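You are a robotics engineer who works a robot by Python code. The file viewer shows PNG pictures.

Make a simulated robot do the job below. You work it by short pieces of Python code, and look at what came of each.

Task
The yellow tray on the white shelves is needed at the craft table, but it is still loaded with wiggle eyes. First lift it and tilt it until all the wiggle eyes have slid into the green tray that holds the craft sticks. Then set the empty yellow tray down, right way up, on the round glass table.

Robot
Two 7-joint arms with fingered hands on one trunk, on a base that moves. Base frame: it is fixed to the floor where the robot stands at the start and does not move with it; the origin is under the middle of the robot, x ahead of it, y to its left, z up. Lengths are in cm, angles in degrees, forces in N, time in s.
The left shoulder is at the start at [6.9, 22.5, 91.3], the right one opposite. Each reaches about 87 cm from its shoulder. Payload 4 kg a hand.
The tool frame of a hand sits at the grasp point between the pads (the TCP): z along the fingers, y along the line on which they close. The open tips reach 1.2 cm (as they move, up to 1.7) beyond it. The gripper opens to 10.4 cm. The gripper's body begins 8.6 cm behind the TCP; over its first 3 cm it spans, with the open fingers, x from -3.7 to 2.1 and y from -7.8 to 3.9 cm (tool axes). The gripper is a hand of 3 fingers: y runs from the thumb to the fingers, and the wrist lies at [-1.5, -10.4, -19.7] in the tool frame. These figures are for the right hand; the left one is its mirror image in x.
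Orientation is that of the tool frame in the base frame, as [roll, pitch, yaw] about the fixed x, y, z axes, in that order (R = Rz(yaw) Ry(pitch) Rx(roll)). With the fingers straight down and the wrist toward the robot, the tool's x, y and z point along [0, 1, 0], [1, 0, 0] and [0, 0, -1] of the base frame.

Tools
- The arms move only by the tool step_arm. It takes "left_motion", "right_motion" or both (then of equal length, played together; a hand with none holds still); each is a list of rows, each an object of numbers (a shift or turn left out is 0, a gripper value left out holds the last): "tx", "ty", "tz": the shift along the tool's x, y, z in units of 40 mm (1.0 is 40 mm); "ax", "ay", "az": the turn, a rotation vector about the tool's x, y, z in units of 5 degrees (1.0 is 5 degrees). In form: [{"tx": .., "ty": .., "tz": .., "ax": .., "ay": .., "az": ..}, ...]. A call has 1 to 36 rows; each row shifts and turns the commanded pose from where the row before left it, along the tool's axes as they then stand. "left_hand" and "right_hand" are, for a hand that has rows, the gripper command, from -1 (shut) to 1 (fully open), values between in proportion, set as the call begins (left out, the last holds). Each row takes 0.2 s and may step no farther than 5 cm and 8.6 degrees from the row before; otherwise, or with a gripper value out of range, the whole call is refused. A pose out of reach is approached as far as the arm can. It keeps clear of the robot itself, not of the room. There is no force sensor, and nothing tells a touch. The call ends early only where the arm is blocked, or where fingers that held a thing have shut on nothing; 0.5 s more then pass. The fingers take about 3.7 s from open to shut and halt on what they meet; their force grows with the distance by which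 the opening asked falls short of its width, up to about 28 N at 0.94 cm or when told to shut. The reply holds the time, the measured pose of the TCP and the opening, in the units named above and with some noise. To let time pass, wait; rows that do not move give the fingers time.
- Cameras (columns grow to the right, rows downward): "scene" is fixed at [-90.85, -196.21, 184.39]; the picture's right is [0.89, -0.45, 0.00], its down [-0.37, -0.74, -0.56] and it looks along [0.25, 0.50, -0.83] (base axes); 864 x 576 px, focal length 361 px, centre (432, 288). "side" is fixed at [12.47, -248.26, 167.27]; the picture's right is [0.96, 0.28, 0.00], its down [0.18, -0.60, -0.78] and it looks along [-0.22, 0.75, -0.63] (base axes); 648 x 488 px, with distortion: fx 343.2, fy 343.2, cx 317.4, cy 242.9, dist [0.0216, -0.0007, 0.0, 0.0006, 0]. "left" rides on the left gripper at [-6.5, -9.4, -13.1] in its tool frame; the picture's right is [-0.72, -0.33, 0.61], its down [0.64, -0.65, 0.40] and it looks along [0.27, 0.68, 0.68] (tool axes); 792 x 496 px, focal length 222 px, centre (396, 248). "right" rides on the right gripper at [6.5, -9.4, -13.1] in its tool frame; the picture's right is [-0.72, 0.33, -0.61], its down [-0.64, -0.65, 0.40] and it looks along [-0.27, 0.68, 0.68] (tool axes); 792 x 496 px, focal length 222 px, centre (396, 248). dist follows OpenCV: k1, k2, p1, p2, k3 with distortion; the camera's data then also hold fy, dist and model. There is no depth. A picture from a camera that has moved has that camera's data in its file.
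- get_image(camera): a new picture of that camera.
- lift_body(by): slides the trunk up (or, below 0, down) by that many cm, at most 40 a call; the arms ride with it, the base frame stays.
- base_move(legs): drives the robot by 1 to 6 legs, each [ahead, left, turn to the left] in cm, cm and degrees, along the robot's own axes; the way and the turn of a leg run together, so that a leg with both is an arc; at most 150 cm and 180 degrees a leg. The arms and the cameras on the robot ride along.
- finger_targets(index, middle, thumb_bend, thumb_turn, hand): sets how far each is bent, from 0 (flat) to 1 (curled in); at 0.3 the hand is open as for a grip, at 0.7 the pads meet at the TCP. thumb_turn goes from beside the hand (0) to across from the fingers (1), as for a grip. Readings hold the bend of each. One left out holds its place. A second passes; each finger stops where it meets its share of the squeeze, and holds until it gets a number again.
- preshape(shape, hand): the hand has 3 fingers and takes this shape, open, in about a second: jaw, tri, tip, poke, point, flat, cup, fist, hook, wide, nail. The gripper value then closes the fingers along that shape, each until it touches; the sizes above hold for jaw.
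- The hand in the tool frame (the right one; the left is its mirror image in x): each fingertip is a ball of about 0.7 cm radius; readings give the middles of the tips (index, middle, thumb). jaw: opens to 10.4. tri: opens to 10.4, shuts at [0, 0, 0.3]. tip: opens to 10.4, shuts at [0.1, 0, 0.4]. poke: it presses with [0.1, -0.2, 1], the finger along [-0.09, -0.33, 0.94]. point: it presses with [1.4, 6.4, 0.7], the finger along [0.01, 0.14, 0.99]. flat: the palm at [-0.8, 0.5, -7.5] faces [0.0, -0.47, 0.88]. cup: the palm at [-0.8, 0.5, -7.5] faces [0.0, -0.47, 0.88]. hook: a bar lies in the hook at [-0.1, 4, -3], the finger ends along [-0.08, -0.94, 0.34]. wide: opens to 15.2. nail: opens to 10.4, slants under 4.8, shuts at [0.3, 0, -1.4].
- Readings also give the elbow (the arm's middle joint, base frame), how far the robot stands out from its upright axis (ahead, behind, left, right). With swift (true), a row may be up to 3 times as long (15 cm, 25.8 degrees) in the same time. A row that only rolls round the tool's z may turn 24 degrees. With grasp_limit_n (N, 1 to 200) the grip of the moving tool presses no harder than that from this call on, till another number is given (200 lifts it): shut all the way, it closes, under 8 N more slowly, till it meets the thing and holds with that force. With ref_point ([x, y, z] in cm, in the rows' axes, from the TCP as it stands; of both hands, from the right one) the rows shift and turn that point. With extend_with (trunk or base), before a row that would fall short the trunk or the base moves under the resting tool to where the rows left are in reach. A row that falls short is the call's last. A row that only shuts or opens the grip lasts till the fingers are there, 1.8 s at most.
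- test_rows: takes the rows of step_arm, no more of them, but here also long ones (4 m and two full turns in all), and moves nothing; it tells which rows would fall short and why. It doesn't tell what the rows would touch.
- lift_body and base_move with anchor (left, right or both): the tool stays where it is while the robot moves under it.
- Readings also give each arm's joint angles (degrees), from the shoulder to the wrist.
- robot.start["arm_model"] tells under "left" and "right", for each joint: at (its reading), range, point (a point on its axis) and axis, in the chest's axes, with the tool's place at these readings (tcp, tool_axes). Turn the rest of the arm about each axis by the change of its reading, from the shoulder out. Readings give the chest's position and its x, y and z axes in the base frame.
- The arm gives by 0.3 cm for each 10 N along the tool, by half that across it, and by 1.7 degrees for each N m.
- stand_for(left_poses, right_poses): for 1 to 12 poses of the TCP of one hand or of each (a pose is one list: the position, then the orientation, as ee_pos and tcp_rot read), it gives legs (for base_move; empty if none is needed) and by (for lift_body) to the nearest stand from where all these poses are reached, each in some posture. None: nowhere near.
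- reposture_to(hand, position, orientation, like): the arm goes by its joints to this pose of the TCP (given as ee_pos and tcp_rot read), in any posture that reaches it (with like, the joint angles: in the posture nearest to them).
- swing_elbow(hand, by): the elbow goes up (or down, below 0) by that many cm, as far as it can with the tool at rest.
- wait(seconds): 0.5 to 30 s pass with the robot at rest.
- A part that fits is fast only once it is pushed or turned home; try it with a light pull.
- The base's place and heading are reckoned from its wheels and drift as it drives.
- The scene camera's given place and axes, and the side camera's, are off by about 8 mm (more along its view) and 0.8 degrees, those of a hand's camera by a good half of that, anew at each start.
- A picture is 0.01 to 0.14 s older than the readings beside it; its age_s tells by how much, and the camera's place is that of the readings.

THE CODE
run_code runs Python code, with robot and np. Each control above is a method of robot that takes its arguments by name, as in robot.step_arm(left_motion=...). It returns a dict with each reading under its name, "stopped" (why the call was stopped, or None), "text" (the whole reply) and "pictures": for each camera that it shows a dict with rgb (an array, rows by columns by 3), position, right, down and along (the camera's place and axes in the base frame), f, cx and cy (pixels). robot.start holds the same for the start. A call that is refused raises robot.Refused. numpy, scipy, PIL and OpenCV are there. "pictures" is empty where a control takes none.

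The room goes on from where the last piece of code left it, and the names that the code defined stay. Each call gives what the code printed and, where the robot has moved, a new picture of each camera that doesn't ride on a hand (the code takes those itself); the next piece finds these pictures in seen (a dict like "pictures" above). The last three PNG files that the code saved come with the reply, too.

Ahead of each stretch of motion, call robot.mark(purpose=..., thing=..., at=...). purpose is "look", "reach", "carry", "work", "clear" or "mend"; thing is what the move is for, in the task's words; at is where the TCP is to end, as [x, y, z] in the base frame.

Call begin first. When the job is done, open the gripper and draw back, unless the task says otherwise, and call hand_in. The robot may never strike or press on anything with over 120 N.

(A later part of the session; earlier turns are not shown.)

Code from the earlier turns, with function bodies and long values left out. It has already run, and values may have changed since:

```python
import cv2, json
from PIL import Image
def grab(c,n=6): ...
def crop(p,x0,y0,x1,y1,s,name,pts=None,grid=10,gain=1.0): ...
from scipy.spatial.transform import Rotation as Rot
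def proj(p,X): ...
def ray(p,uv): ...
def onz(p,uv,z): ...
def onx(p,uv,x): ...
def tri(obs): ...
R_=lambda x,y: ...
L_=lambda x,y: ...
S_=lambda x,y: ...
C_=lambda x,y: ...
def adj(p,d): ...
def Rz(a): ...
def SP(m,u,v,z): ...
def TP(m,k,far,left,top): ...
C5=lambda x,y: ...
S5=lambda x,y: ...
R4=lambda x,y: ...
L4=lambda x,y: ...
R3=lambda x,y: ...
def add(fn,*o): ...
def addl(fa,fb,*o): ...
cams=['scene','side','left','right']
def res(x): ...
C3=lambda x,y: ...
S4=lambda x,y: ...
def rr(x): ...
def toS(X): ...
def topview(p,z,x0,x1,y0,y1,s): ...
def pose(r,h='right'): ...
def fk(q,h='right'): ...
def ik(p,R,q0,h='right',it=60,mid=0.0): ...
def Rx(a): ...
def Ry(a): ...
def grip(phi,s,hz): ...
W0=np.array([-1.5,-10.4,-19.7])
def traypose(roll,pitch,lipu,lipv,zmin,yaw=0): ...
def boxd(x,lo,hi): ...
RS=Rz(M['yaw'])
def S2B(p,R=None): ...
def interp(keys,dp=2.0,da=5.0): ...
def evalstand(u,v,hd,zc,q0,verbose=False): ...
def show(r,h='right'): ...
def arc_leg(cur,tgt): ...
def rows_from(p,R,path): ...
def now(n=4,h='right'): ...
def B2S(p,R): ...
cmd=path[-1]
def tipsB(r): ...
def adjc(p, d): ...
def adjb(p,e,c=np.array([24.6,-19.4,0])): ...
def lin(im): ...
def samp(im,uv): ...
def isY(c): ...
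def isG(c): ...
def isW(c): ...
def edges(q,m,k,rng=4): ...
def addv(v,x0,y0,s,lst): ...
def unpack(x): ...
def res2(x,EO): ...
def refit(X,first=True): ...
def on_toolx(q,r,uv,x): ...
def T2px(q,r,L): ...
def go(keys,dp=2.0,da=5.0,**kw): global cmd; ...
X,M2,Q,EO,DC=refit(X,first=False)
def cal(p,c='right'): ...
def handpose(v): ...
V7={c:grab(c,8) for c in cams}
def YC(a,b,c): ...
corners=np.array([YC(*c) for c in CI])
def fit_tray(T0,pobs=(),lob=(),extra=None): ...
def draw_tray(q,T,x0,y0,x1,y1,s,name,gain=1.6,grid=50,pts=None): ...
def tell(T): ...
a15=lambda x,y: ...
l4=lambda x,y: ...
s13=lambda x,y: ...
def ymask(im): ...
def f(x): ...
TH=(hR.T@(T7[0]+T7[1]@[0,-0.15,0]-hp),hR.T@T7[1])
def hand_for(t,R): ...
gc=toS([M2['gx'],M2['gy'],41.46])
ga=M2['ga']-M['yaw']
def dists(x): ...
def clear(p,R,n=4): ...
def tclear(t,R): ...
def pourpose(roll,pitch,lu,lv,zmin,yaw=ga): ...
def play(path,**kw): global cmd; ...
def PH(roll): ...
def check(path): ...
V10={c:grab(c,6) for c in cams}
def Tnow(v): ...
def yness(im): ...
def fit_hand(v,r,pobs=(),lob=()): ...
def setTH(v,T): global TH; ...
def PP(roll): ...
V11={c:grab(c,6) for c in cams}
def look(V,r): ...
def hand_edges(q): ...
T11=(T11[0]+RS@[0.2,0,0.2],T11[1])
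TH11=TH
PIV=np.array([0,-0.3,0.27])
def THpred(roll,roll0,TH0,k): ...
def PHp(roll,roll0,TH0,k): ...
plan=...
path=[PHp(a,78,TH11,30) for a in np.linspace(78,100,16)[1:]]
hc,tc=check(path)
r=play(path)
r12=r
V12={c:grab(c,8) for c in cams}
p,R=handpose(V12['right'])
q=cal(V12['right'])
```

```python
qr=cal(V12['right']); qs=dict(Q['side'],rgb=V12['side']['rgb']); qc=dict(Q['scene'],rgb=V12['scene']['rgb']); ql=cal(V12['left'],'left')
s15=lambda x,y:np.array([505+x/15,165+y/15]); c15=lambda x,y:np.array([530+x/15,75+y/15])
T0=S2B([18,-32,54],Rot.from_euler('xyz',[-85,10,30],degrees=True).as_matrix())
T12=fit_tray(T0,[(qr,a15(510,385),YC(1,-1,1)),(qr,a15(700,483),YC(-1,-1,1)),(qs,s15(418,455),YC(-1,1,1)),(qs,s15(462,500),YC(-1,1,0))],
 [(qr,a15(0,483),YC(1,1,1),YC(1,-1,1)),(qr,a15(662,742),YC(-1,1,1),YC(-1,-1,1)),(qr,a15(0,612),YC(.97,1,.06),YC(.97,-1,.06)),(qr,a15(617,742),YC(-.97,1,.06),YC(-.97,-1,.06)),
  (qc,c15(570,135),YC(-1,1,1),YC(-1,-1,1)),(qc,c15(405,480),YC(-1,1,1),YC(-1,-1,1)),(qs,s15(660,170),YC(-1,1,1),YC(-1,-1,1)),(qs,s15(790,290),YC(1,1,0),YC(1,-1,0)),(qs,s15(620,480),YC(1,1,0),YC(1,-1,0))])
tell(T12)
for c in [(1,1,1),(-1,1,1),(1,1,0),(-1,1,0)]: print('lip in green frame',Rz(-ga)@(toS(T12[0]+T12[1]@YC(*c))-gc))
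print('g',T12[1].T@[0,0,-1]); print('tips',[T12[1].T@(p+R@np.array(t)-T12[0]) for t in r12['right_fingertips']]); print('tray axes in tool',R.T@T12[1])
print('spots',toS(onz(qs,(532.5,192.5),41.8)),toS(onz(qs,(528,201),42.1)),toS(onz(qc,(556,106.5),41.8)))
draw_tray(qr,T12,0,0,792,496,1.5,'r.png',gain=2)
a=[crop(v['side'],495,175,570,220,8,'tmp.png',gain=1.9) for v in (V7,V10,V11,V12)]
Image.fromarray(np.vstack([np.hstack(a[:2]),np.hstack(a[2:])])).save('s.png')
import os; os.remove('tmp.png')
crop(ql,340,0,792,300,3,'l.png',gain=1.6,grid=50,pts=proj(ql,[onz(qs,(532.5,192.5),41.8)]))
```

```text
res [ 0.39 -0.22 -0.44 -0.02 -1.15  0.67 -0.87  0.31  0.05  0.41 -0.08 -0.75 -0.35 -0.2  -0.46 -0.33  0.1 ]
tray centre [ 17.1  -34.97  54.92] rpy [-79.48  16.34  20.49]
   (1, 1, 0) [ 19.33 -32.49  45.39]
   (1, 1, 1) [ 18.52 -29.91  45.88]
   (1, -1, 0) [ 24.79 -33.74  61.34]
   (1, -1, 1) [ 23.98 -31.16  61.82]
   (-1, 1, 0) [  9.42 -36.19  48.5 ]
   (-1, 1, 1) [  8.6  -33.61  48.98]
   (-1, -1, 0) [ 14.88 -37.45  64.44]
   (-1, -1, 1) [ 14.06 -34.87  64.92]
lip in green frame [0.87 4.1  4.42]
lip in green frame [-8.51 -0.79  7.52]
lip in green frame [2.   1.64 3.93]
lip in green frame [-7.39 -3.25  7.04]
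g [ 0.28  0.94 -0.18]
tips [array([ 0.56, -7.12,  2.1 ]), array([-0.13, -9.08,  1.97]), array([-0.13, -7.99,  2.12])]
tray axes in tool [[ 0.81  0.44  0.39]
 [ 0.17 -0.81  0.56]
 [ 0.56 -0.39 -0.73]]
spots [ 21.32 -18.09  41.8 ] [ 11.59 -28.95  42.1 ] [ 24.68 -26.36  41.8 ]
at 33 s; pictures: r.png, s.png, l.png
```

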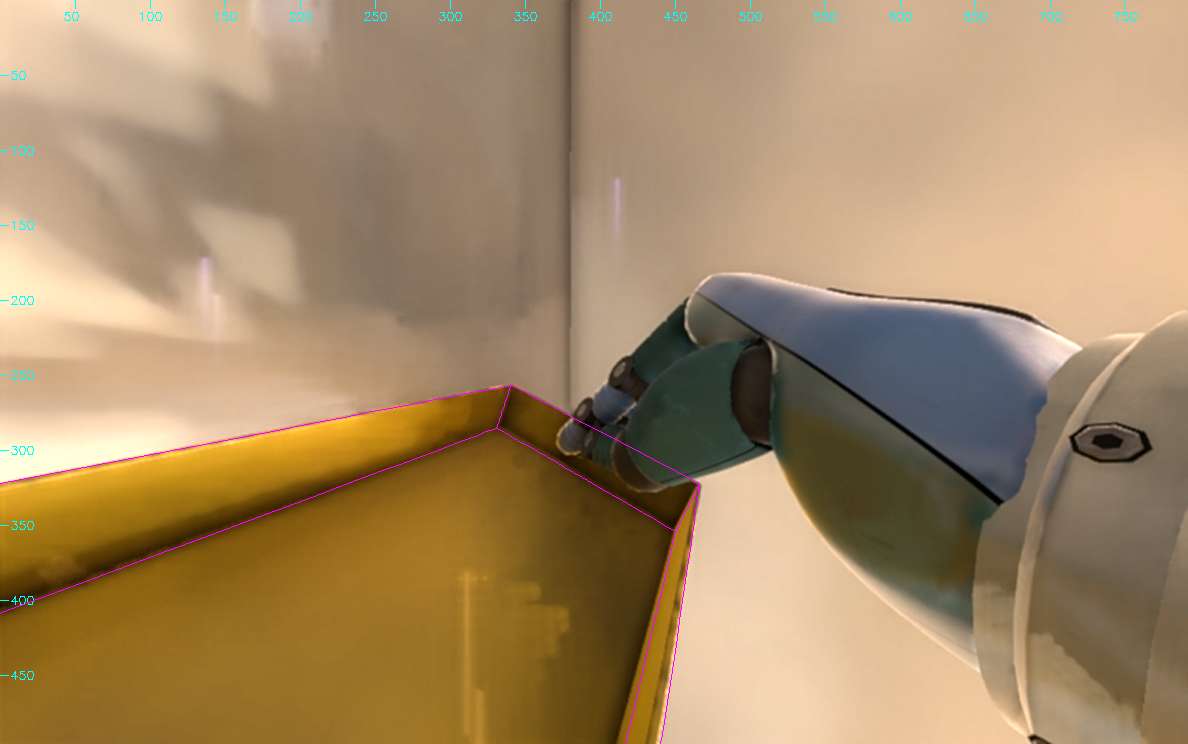

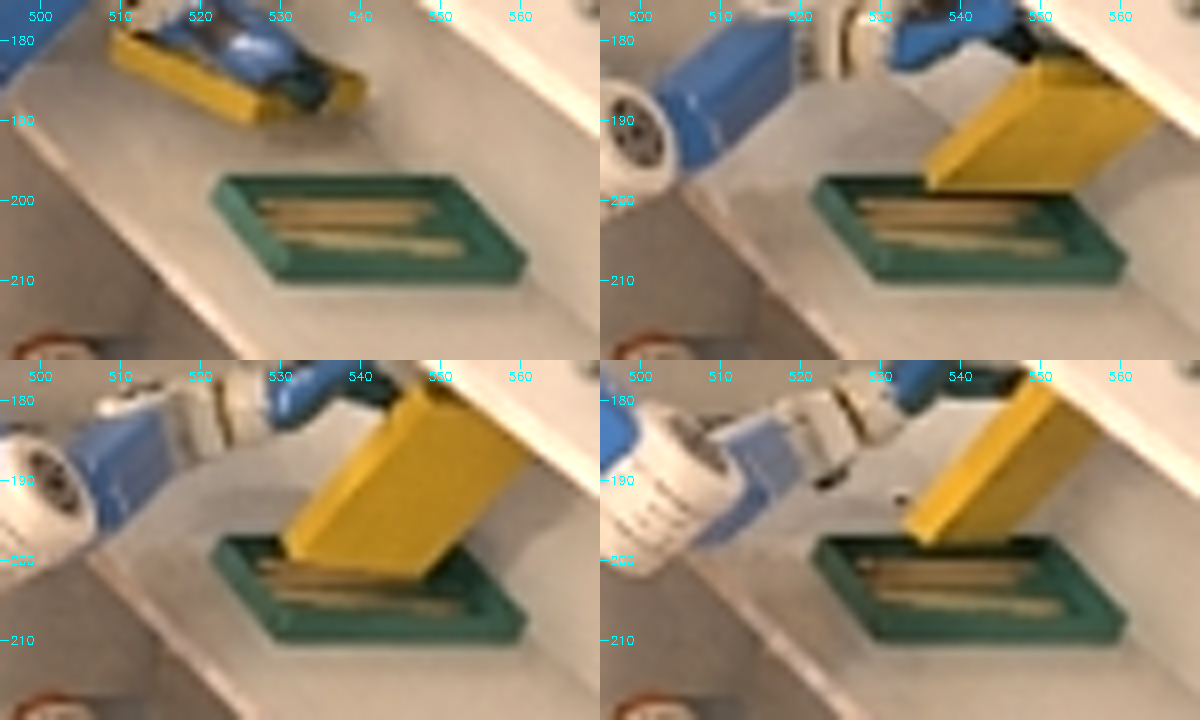

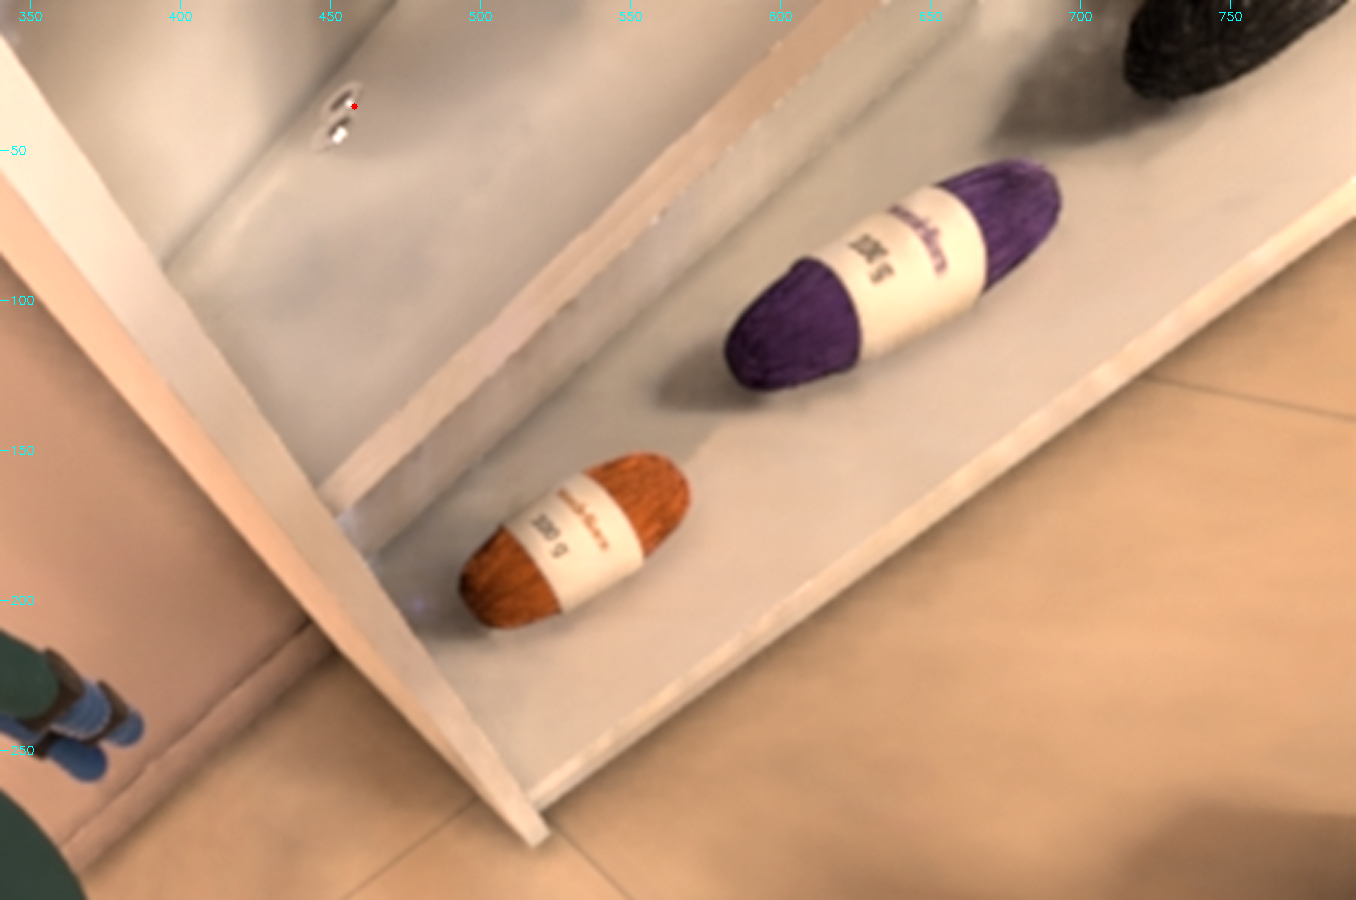

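```python
crop(ql,425,10,485,70,16,'l.png',gain=1.6,grid=10)
def diffim(a,b,g=6):
    a=a.astype(np.float32);b=b.astype(np.float32)
    hp=lambda x:x-cv2.GaussianBlur(x,(0,0),4)
    return np.clip(128+g*(hp(a)-hp(b)),0,255).astype(np.uint8)
crop(dict(rgb=diffim(V12['left']['rgb'],V11['left']['rgb'])),300,0,792,496,2.4,'l2.png',grid=50)
a=crop(dict(rgb=diffim(V12['side']['rgb'],V11['side']['rgb'],3)),480,160,590,260,6,'s.png',grid=20)
b=crop(dict(rgb=diffim(V12['scene']['rgb'],V11['scene']['rgb'],3)),520,70,630,170,6,'s.png',grid=20)
Image.fromarray(np.hstack([a,b])).save('s.png')
for uv in [(454.5,33.5),(452.5,43)]: print(toS(onz(ql,uv,41.8)),tri([(ql,np.array(uv)),(qs,np.array([532.5,192.5]))]))
```

```text
[ 22.85 -18.42  41.8 ] (array([98.75, -2.3 , 42.28]), array([ 0.07,  0.05,  0.24, -0.51]))
[ 20.86 -16.69  41.8 ] (array([99.02, -1.54, 41.32]), array([ 0.01,  0.01,  0.03, -0.06]))
at 33 s; pictures: l.png, l2.png, s.png
```

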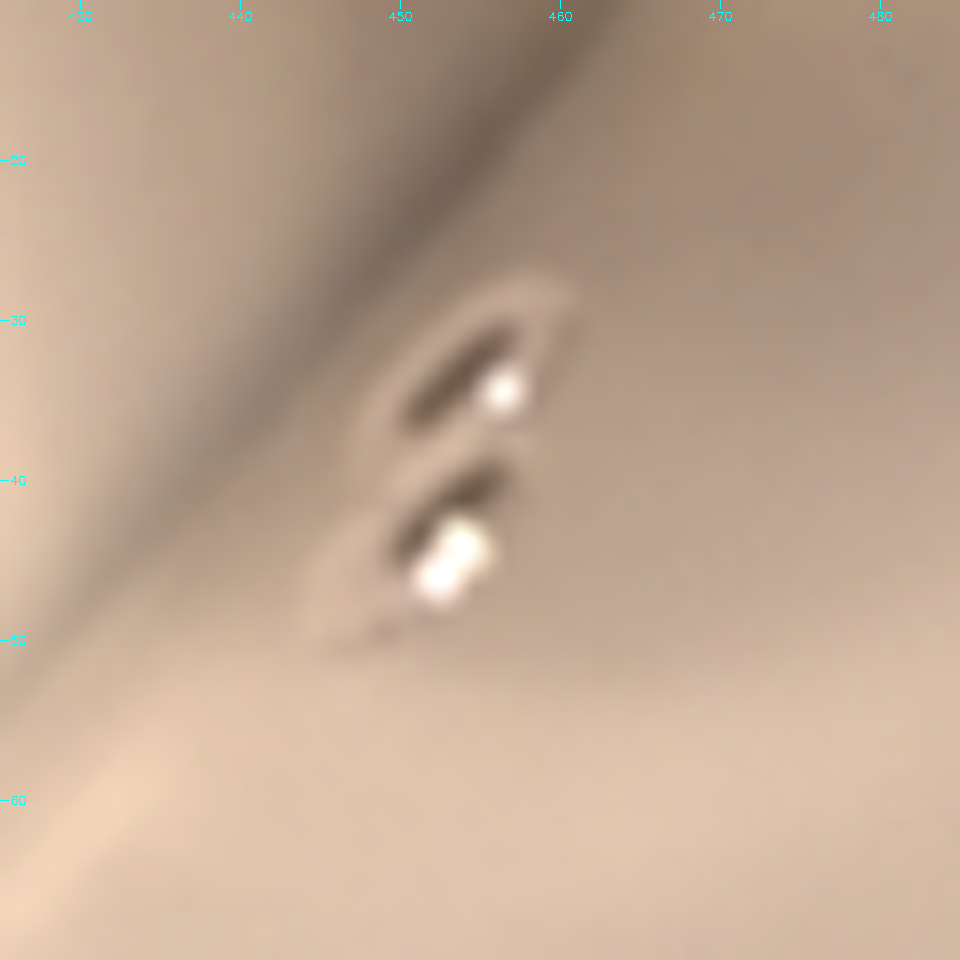

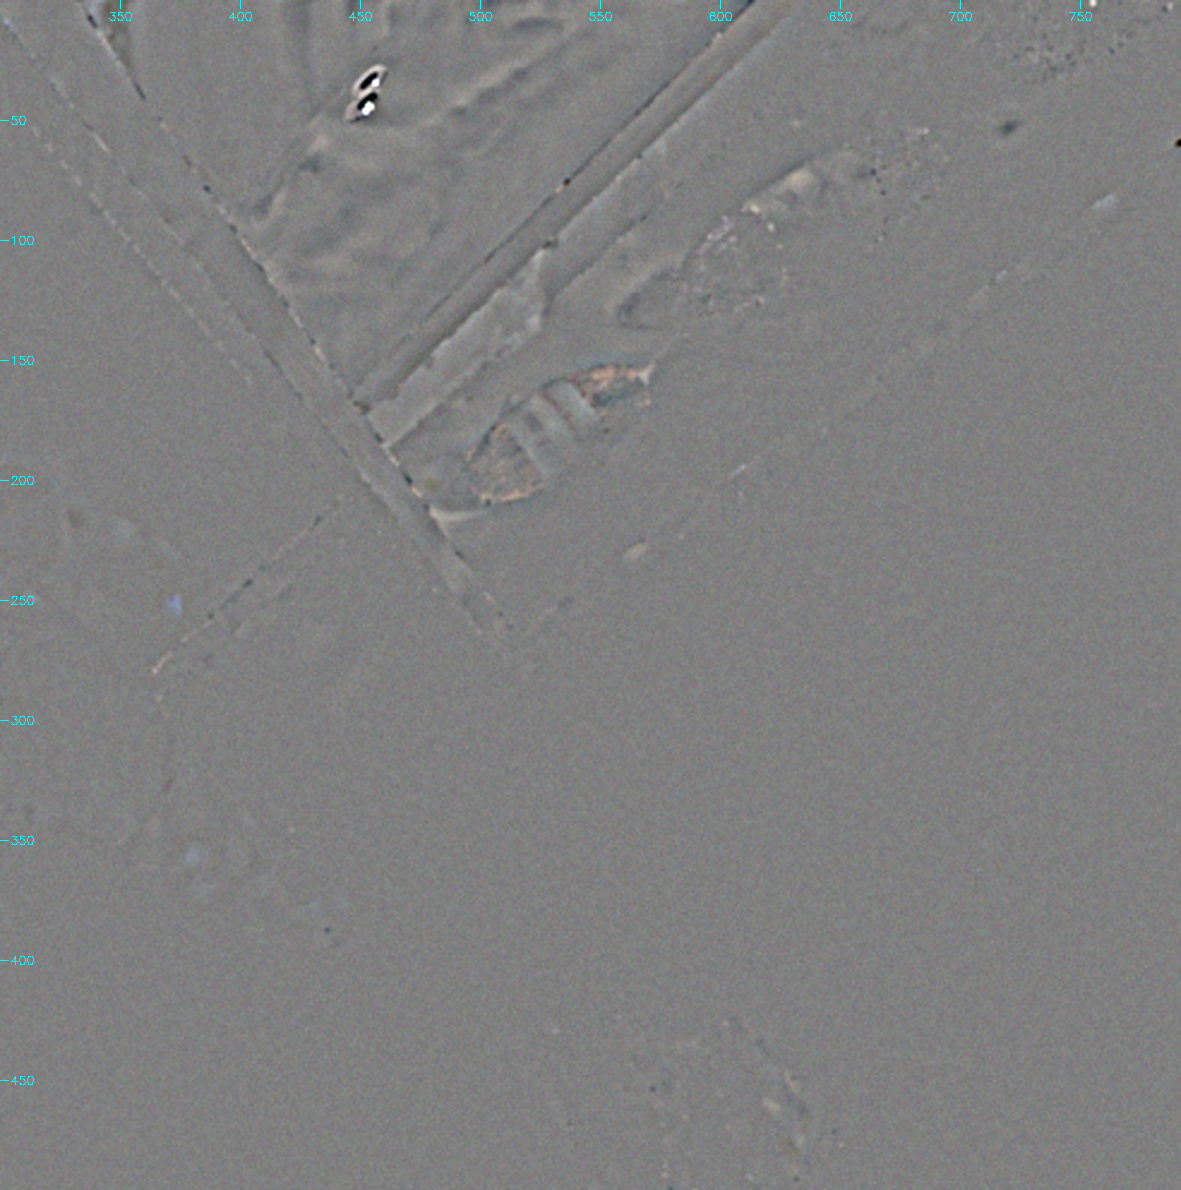

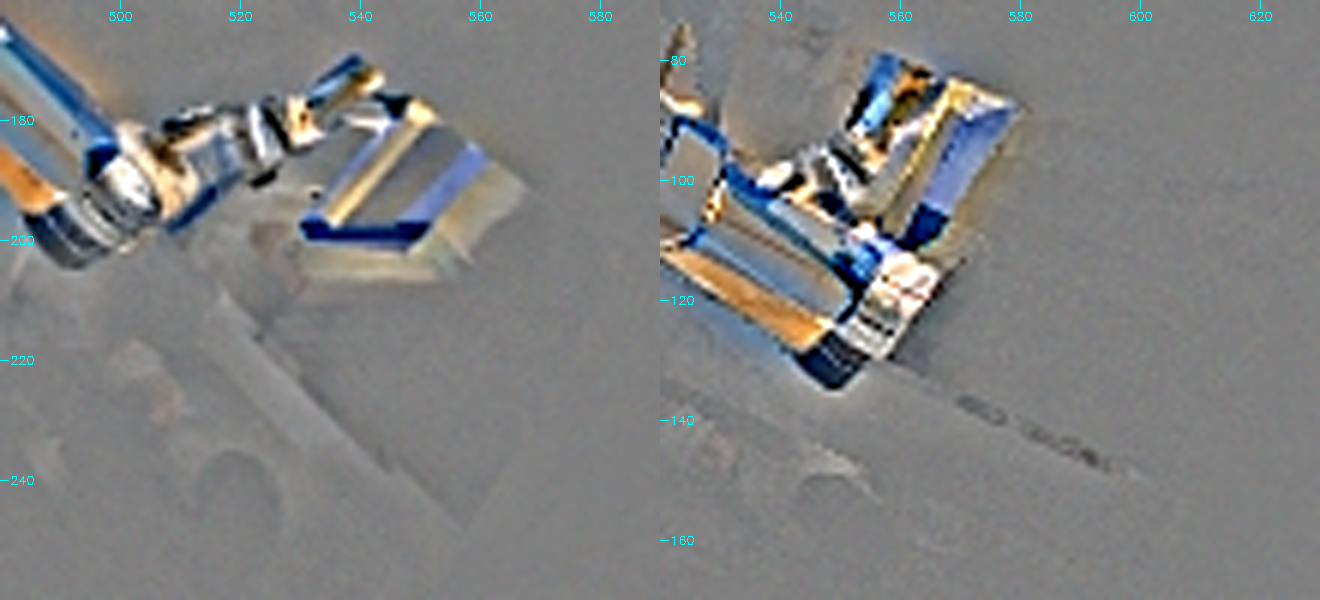

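```python
setTH(V12['right'],T12); TH12=TH
def lowpose(roll,pitch,yaw,u,v,zmin):   # u,v: middle of the low bottom edge
    R=Rz(yaw)@Ry(pitch)@Rx(-roll); e=R@YC(0,1,0)
    return np.array([u-e[0],v-e[1],zmin-(corners@R.T)[:,2].min()]),R
from scipy.interpolate import PchipInterpolator
kk=np.array([(79.5,16.3,20.5,14.4,-34.3,45.3),(70,14,16,14.2,-35.5,46.0),(61,10,11,12.8,-40,46.6),(52,5,5,10,-47.5,46.6)])
f=PchipInterpolator([0,.33,.63,1],kk)
tp_=[lowpose(*f(s)) for s in np.linspace(0,1,21)[1:]]
path=[S2B(*hand_for(*t)) for t in tp_]
for t,h in list(zip(tp_,path))[::3]+[(tp_[-1],path[-1])]: print(toS(h[0]),toS(h[0]+h[1]@W0),clear(*B2S(*h),3),tclear(*t))
print(toS(cmd[0]),np.degrees(Rot.from_matrix(cmd[1].T@path[0][1]).magnitude()))
print(robot.test_rows(right_motion=rows_from(*cmd,path))['text'])
```

```text
[ 19.25 -33.73  62.69] [ -0.72 -29.32  53.72] [(2.4, 'cam', 'green'), (3.4, 'pipM', 'ceil'), (4.7, 'knM', 'ceil')] {'board': 3.9, 'ceil': 6.6, 'side': 28.0, 'back': 2.9, 'green': 1.2}
[ 19.29 -35.63  62.88] [ -0.45 -29.49  54.45] [(3.0, 'pipM', 'ceil'), (3.2, 'cam', 'green'), (4.2, 'knM', 'ceil')] {'board': 4.2, 'ceil': 6.5, 'side': 28.6, 'back': 2.9, 'green': 1.5}
[ 19.04 -37.96  62.95] [ -0.3  -30.06  55.05] [(2.8, 'pipM', 'ceil'), (3.8, 'knM', 'ceil'), (3.9, 'cam', 'green')] {'board': 4.5, 'ceil': 6.5, 'side': 29.6, 'back': 3.2, 'green': 1.9}
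[ 18.04 -41.59  62.95] [ -0.66 -31.88  55.55] [(2.7, 'pipM', 'ceil'), (3.5, 'knM', 'ceil'), (4.4, 'pipI', 'ceil')] {'board': 4.9, 'ceil': 6.7, 'side': 32.0, 'back': 4.3, 'green': 2.2}
[ 16.56 -45.73  62.63] [ -1.36 -34.38  55.69] [(2.9, 'pipM', 'ceil'), (3.6, 'knM', 'ceil'), (4.5, 'pipI', 'ceil')] {'board': 5.1, 'ceil': 7.2, 'side': 34.9, 'back': 5.8, 'green': 2.4}
[ 14.88 -49.81  62.09] [ -2.25 -37.05  55.6 ] [(3.4, 'pipM', 'ceil'), (4.0, 'knM', 'ceil'), (4.8, 'knI', 'ceil')] {'board': 5.1, 'ceil': 7.9, 'side': 38.1, 'back': 7.5, 'green': 3.1}
[ 12.9  -54.09  61.51] [ -3.4  -40.09  55.42] [(3.9, 'pipM', 'ceil'), (4.5, 'knM', 'ceil'), (5.0, 'knI', 'ceil')] {'board': 5.1, 'ceil': 8.7, 'side': 41.6, 'back': 9.5, 'green': 5.3}
[ 12.18 -55.55  61.31] [ -3.83 -41.17  55.34] [(4.1, 'pipM', 'ceil'), (4.6, 'knM', 'ceil'), (5.1, 'knI', 'ceil')] {'board': 5.1, 'ceil': 9.0, 'side': 42.8, 'back': 10.3, 'green': 6.2}
[ 19.39 -33.42  62.61] 1.7775325105928532
every row is in reach
right fingertips at the last pose, as now bent (base frame): [[103.7, -40.5, 60.6], [103.8, -41.9, 62.2], [103.3, -41.2, 61.4]]
at 33 s; pictures: scene, side
```

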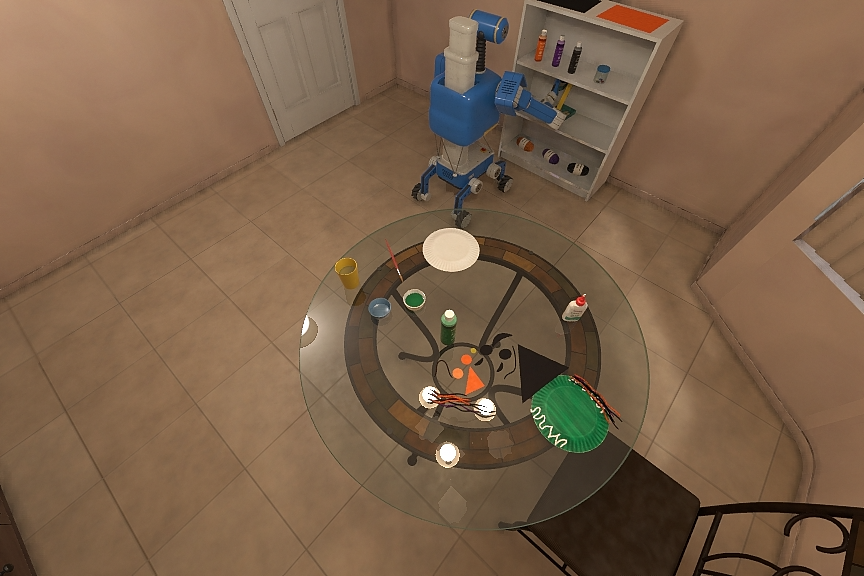

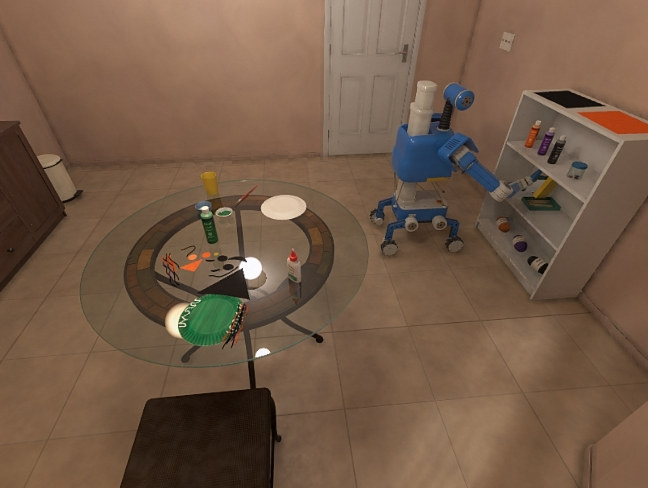

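```python
kk=np.array([(79.5,16.3,20.5,14.4,-34.3,45.3),(70,14,16,14.2,-35.5,45.9),(62,10,11,13,-40,46.3),(56,6,7,11.5,-46,45.9),(50,4,4,10.5,-48.5,43.9)])
f=PchipInterpolator([0,.28,.53,.78,1],kk)
path=[S2B(*hand_for(*lowpose(*f(s)))) for s in np.linspace(0,1,25)[1:]]
hc,tc=check(path); assert hc[0]>2
robot.mark(purpose='mend',thing='yellow tray, which swivelled in the grip',at=[float(v) for v in S2B([10.5,-64,43.5])])
r=play(path); r13=r
V13={c:grab(c,6) for c in cams}
def drawall(V,T):
    draw_tray(cal(V['right']),T,0,0,792,496,1.5,'r.png',gain=2)
    draw_tray(dict(Q['side'],rgb=V['side']['rgb']),T,505,170,590,240,13,'s.png',gain=2,grid=10)
    draw_tray(dict(Q['scene'],rgb=V['scene']['rgb']),T,530,75,615,145,13,'s2.png',gain=2,grid=10)
drawall(V13,Tnow(V13['right']))
```

```text
hand (2.4, 'cam', 'green') tray {'board': 2.4, 'ceil': 6.5, 'side': 27.9, 'back': 2.9, 'green': 1.2}
t 38.6 stopped None
   right_ee_pos [104.14, -42.14, 58.26]
   right_tcp_rot [102.5, 8.4, 61.5]
   right_finger_gap 0.0
   right_bend [0.73, 0.69, 0.73, 1.0]
   right_fingertips [[0.52, -0.82, -0.01], [-1.41, 0.46, 0.52], [-0.42, 0.02, -0.02]]
   right_joint angles [27.9, 56.2, -44.2, 86.6, -56.1, -81.0, 100.5]
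   robot x, y, heading [24.64, -19.35, 20.5]
   chest position [24.81, -19.47, 77.09]
   in shelf frame [ 12.15 -56.93  58.26]
   err [-0.21  0.1   0.01] [0.14 0.14 0.16]
at 39 s; pictures: scene, side, r.png, s.png, s2.png
```

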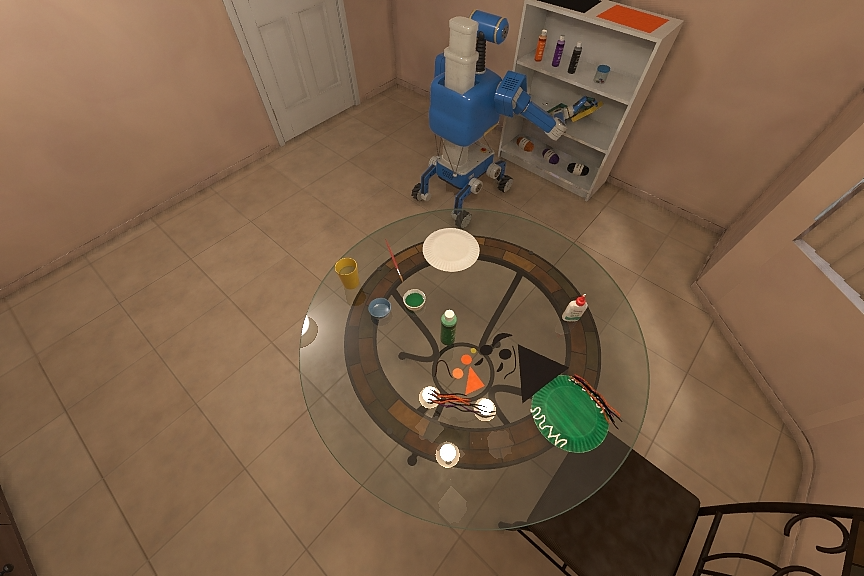

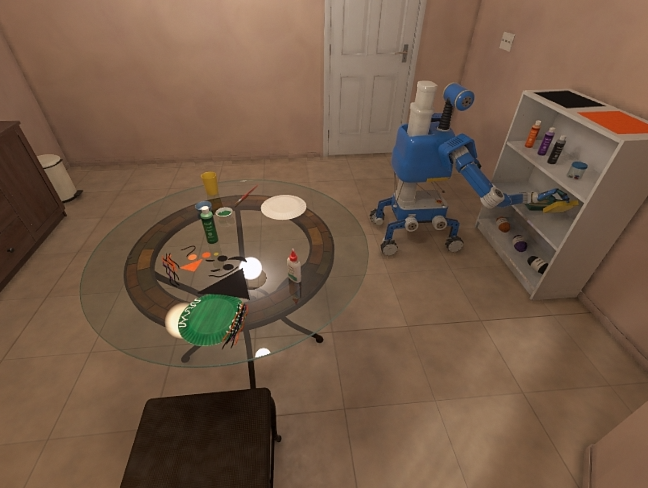

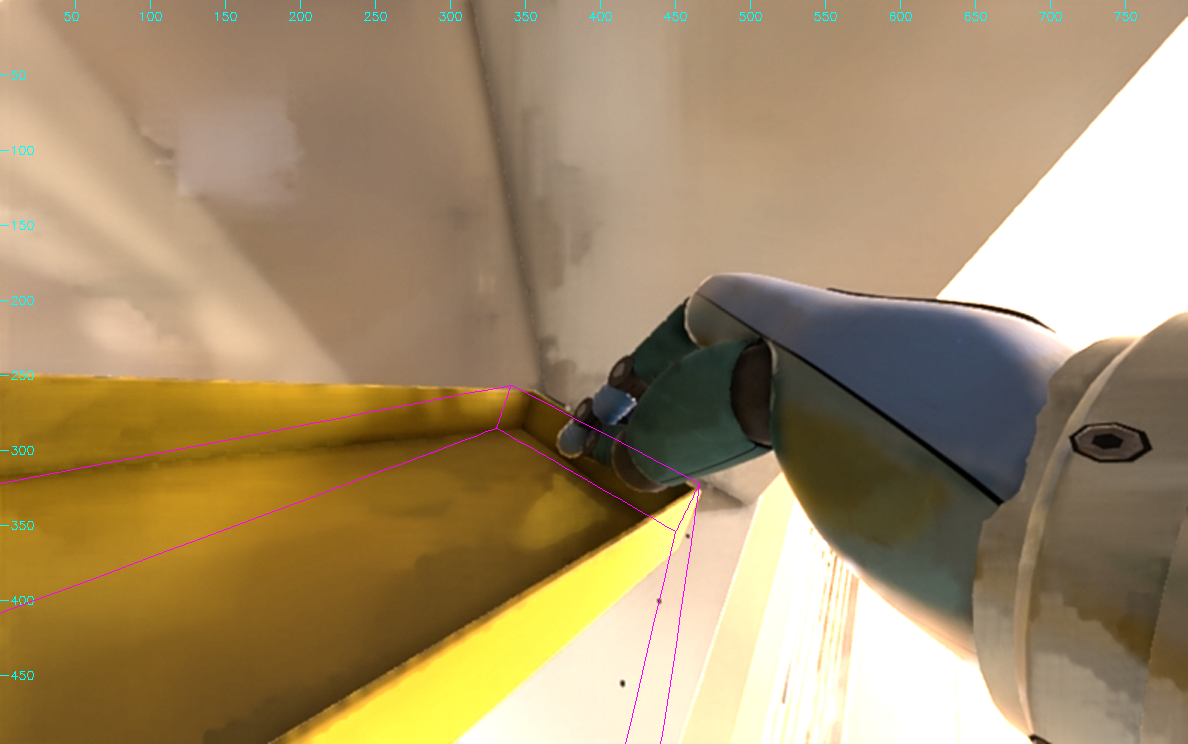

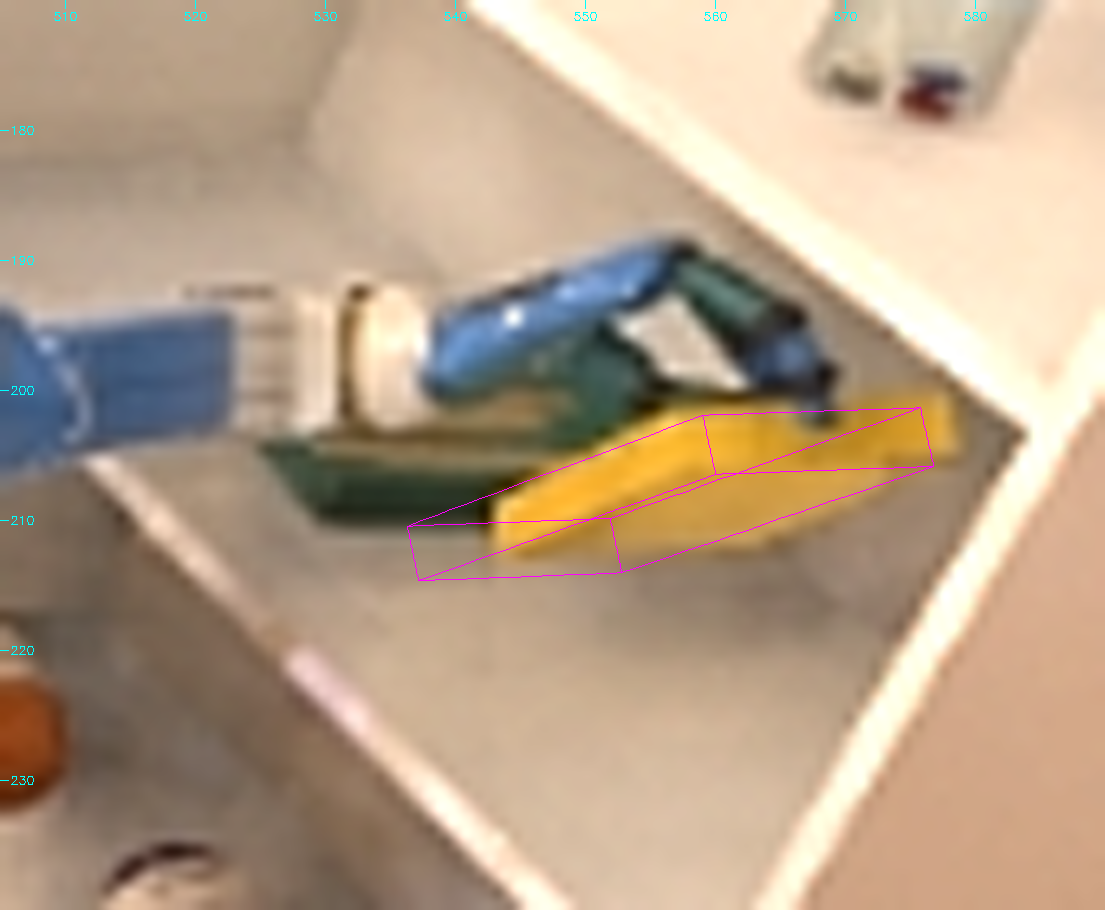

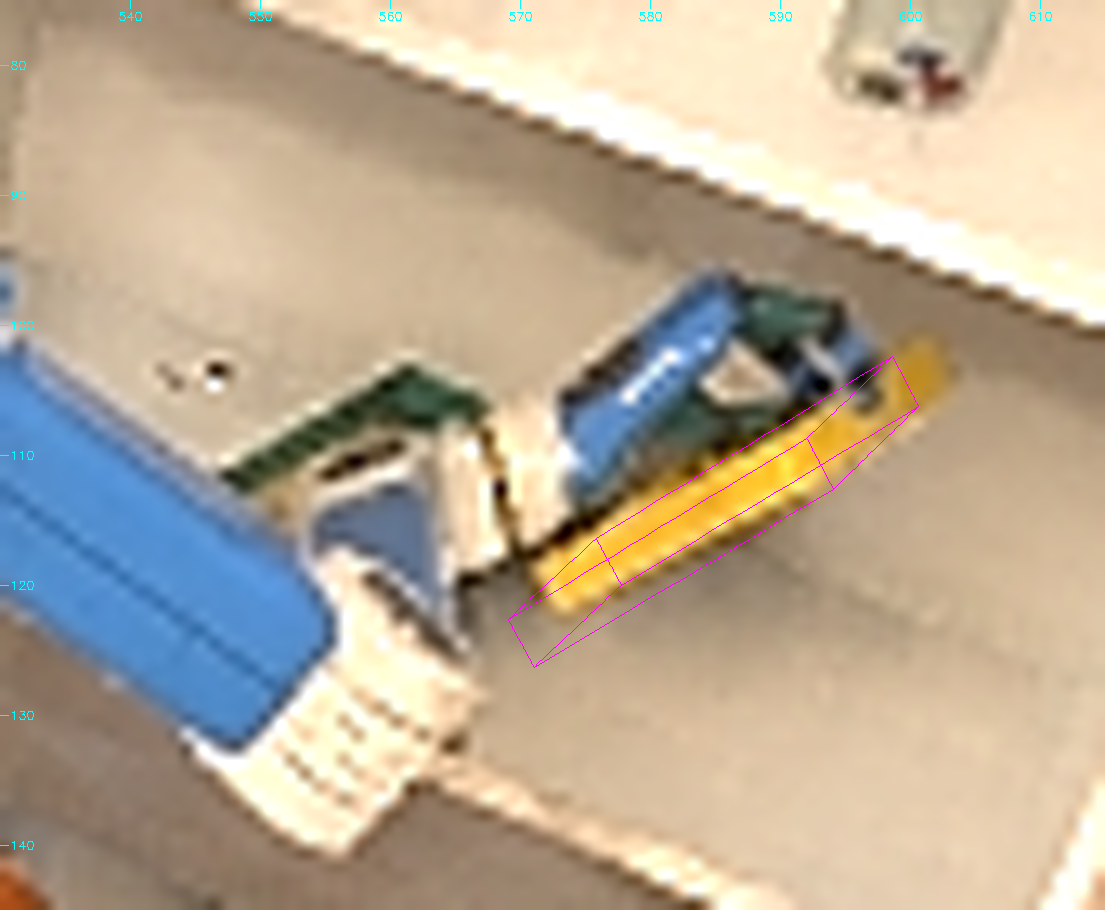

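```python
V13={c:grab(c,6) for c in cams}
qr=cal(V13['right']); qs=dict(Q['side'],rgb=V13['side']['rgb']); qc=dict(Q['scene'],rgb=V13['scene']['rgb'])
s13=lambda x,y:np.array([505+x/13,170+y/13]); c13=lambda x,y:np.array([530+x/13,75+y/13])
T13=fit_tray(Tnow(V13['right']),[(qr,a15(530,389),YC(1,-1,1)),(qs,s13(490,505),YC(-1,1,1)),(qs,s13(497,560),YC(-1,1,0)),(qs,s13(770,546),YC(1,1,0)),(qs,s13(950,392),YC(1,-1,1)),(qs,s13(962,452),YC(1,-1,0)),(qc,c13(560,615),YC(-1,1,0))],
 [(qr,a15(0,373),YC(1,1,1),YC(1,-1,1)),(qr,a15(270,742),YC(-1,1,1),YC(-1,-1,1)),(qr,a15(690,488),YC(-1,1,1),YC(-1,-1,1)),(qr,a15(455,742),YC(-1,1,0),YC(-1,-1,0)),(qr,a15(680,540),YC(-1,1,0),YC(-1,-1,0)),(qr,a15(0,475),YC(.97,1,.06),YC(.97,-1,.06))])
tell(T13); p,R=handpose(V13['right'])
print('g',T13[1].T@[0,0,-1]); print('tips',[T13[1].T@(p+R@np.array(t)-T13[0]) for t in r13['right_fingertips']]); print('tray axes in tool',R.T@T13[1])
print('eyes',[toS(onz(qc,c13(*a),41.8)) for a in [(174,378),(218,372)]])
drawall(V13,T13)
```

```text
res [ 0.55  0.06 -0.39  0.02 -0.54  0.02 -2.1   0.61 -0.21  0.79 -0.63  0.78 -0.94  0.36  0.75 -0.17 -0.23  0.87  0.39 -1.17]
tray centre [ 13.35 -53.51  51.17] rpy [-47.52  -5.73 -11.18]
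   (1, 1, 0) [ 20.45 -49.1   45.52]
   (1, 1, 1) [ 20.66 -47.07  47.37]
   (1, -1, 0) [ 17.01 -60.05  57.92]
   (1, -1, 1) [ 17.22 -58.03  59.77]
   (-1, 1, 0) [  9.68 -46.97  44.42]
   (-1, 1, 1) [  9.89 -44.95  46.27]
   (-1, -1, 0) [  6.25 -57.93  56.82]
   (-1, -1, 1) [  6.46 -55.9   58.67]
g [-0.1   0.73 -0.67]
tips [array([ 0.23, -6.81,  1.87]), array([-0.09, -9.13,  1.48]), array([-0.04, -8.04,  1.99])]
tray axes in tool [[ 0.6   0.67  0.43]
 [ 0.35 -0.71  0.61]
 [ 0.72 -0.22 -0.66]]
eyes [array([ 21.46, -17.78,  41.8 ]), array([ 23.63, -19.3 ,  41.8 ])]
at 39 s; pictures: r.png, s.png, s2.png
```

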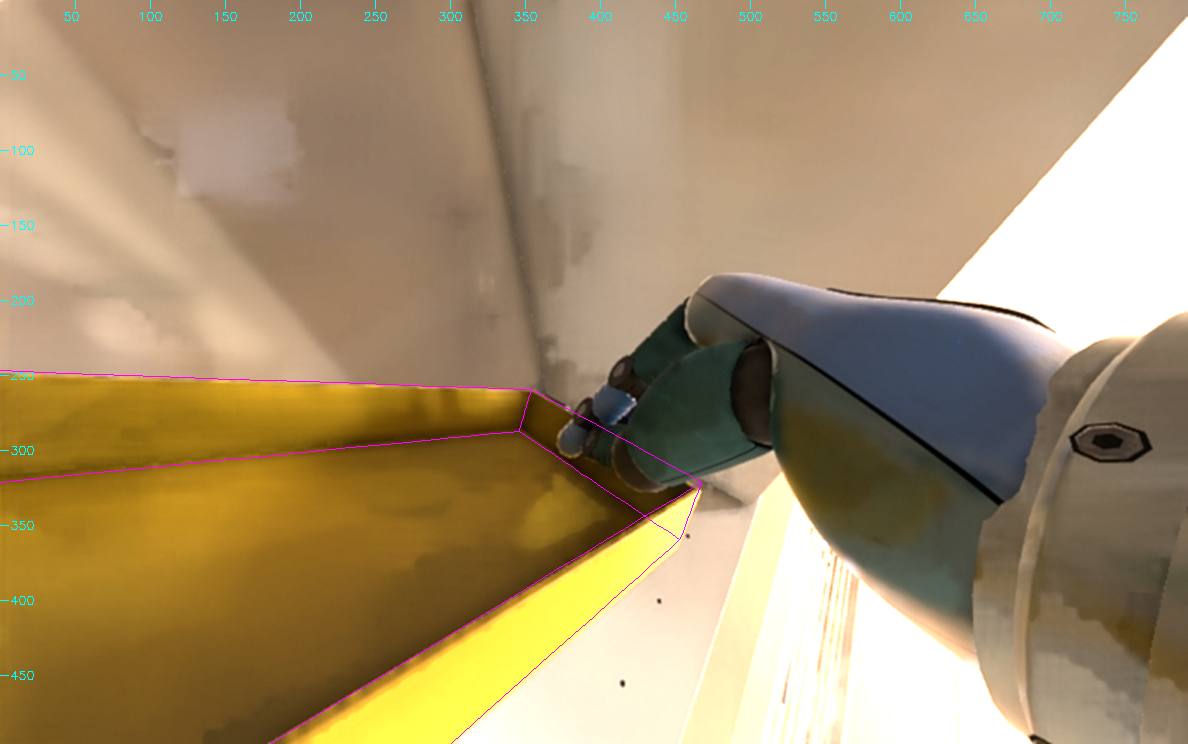

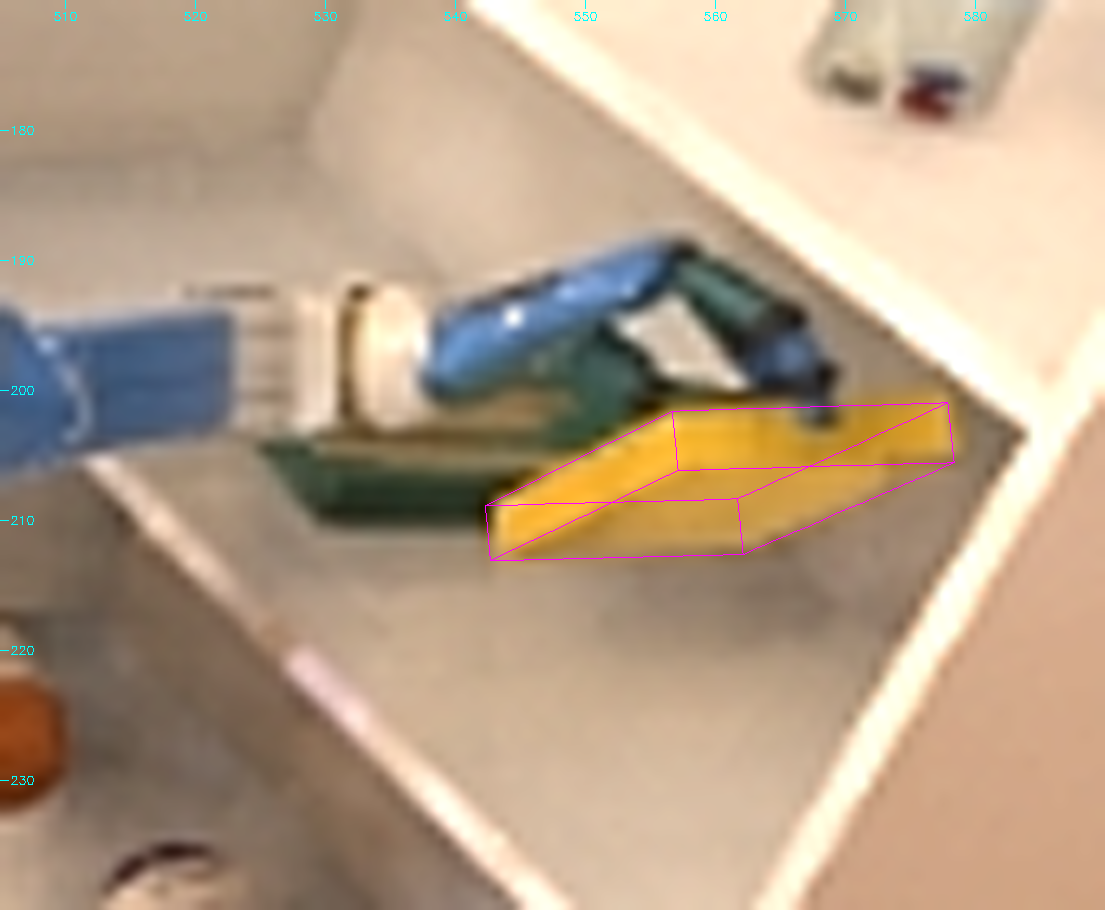

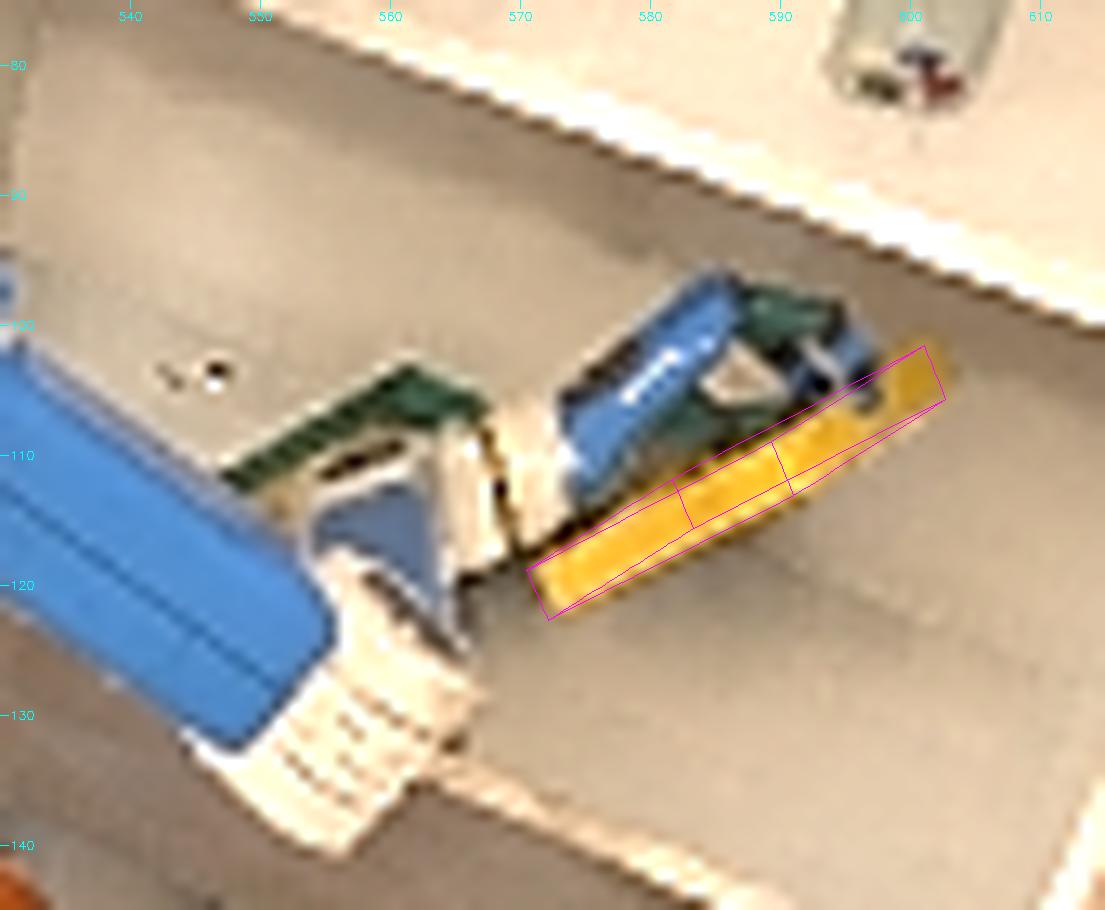

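```python
setTH(V13['right'],T13); TH13=TH
kk=np.array([(47.5,-5.7,-11.2,15.1,-48.0,44.4),(33,-2.5,-6,12.5,-47.8,42.9),(18,-.5,-2,10.5,-47.6,42.1),(6,0,0,9.8,-47.5,41.7),(0.5,0,0,9.8,-47.5,41.55)])
f=PchipInterpolator([0,.28,.55,.8,1],kk)
path=[S2B(*hand_for(*lowpose(*f(s)))) for s in np.linspace(0,1,19)[1:]]
hc,tc=check(path); print(clear(*B2S(*path[-1])),toS(path[-1][0]))
t=robot.test_rows(right_motion=rows_from(*cmd,path))['text']; print(t); assert 'every row is in reach' in t
r=play(path); r14=r
V14={c:grab(c,6) for c in cams}
drawall(V14,Tnow(V14['right']))
```

```text
hand (2.7, 'thenar', 'board') tray {'board': 0.0, 'ceil': 12.7, 'side': 43.1, 'back': 7.7, 'green': 5.9}
[(2.7, 'thenar', 'board'), (3.1, 'mount', 'board'), (5.0, 'pipM', 'board'), (5.5, 'pipI', 'board')] [ 10.02 -63.68  43.84]
every row is in reach
right fingertips at the last pose, as now bent (base frame): [[104.1, -48.3, 43.6], [104.7, -50.6, 43.3], [104.3, -49.5, 43.7]]
t 42.6 stopped None
   right_ee_pos [104.34, -49.18, 43.86]
   right_tcp_rot [136.7, -25.2, 69.5]
   right_finger_gap 0.0
   right_bend [0.74, 0.69, 0.73, 1.0]
   right_fingertips [[0.52, -0.82, -0.01], [-1.41, 0.46, 0.52], [-0.42, 0.02, -0.02]]
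   right_joint angles [14.4, 62.1, -34.3, 82.8, -31.5, -49.7, 134.7]
   robot x, y, heading [24.64, -19.35, 20.5]
   chest position [24.81, -19.49, 77.11]
   in shelf frame [  9.78 -63.56  43.86]
   err [-0.26  0.02  0.02] [ 0.06 -0.01 -0.2 ]
at 43 s; pictures: scene, side, r.png, s.png, s2.png
```

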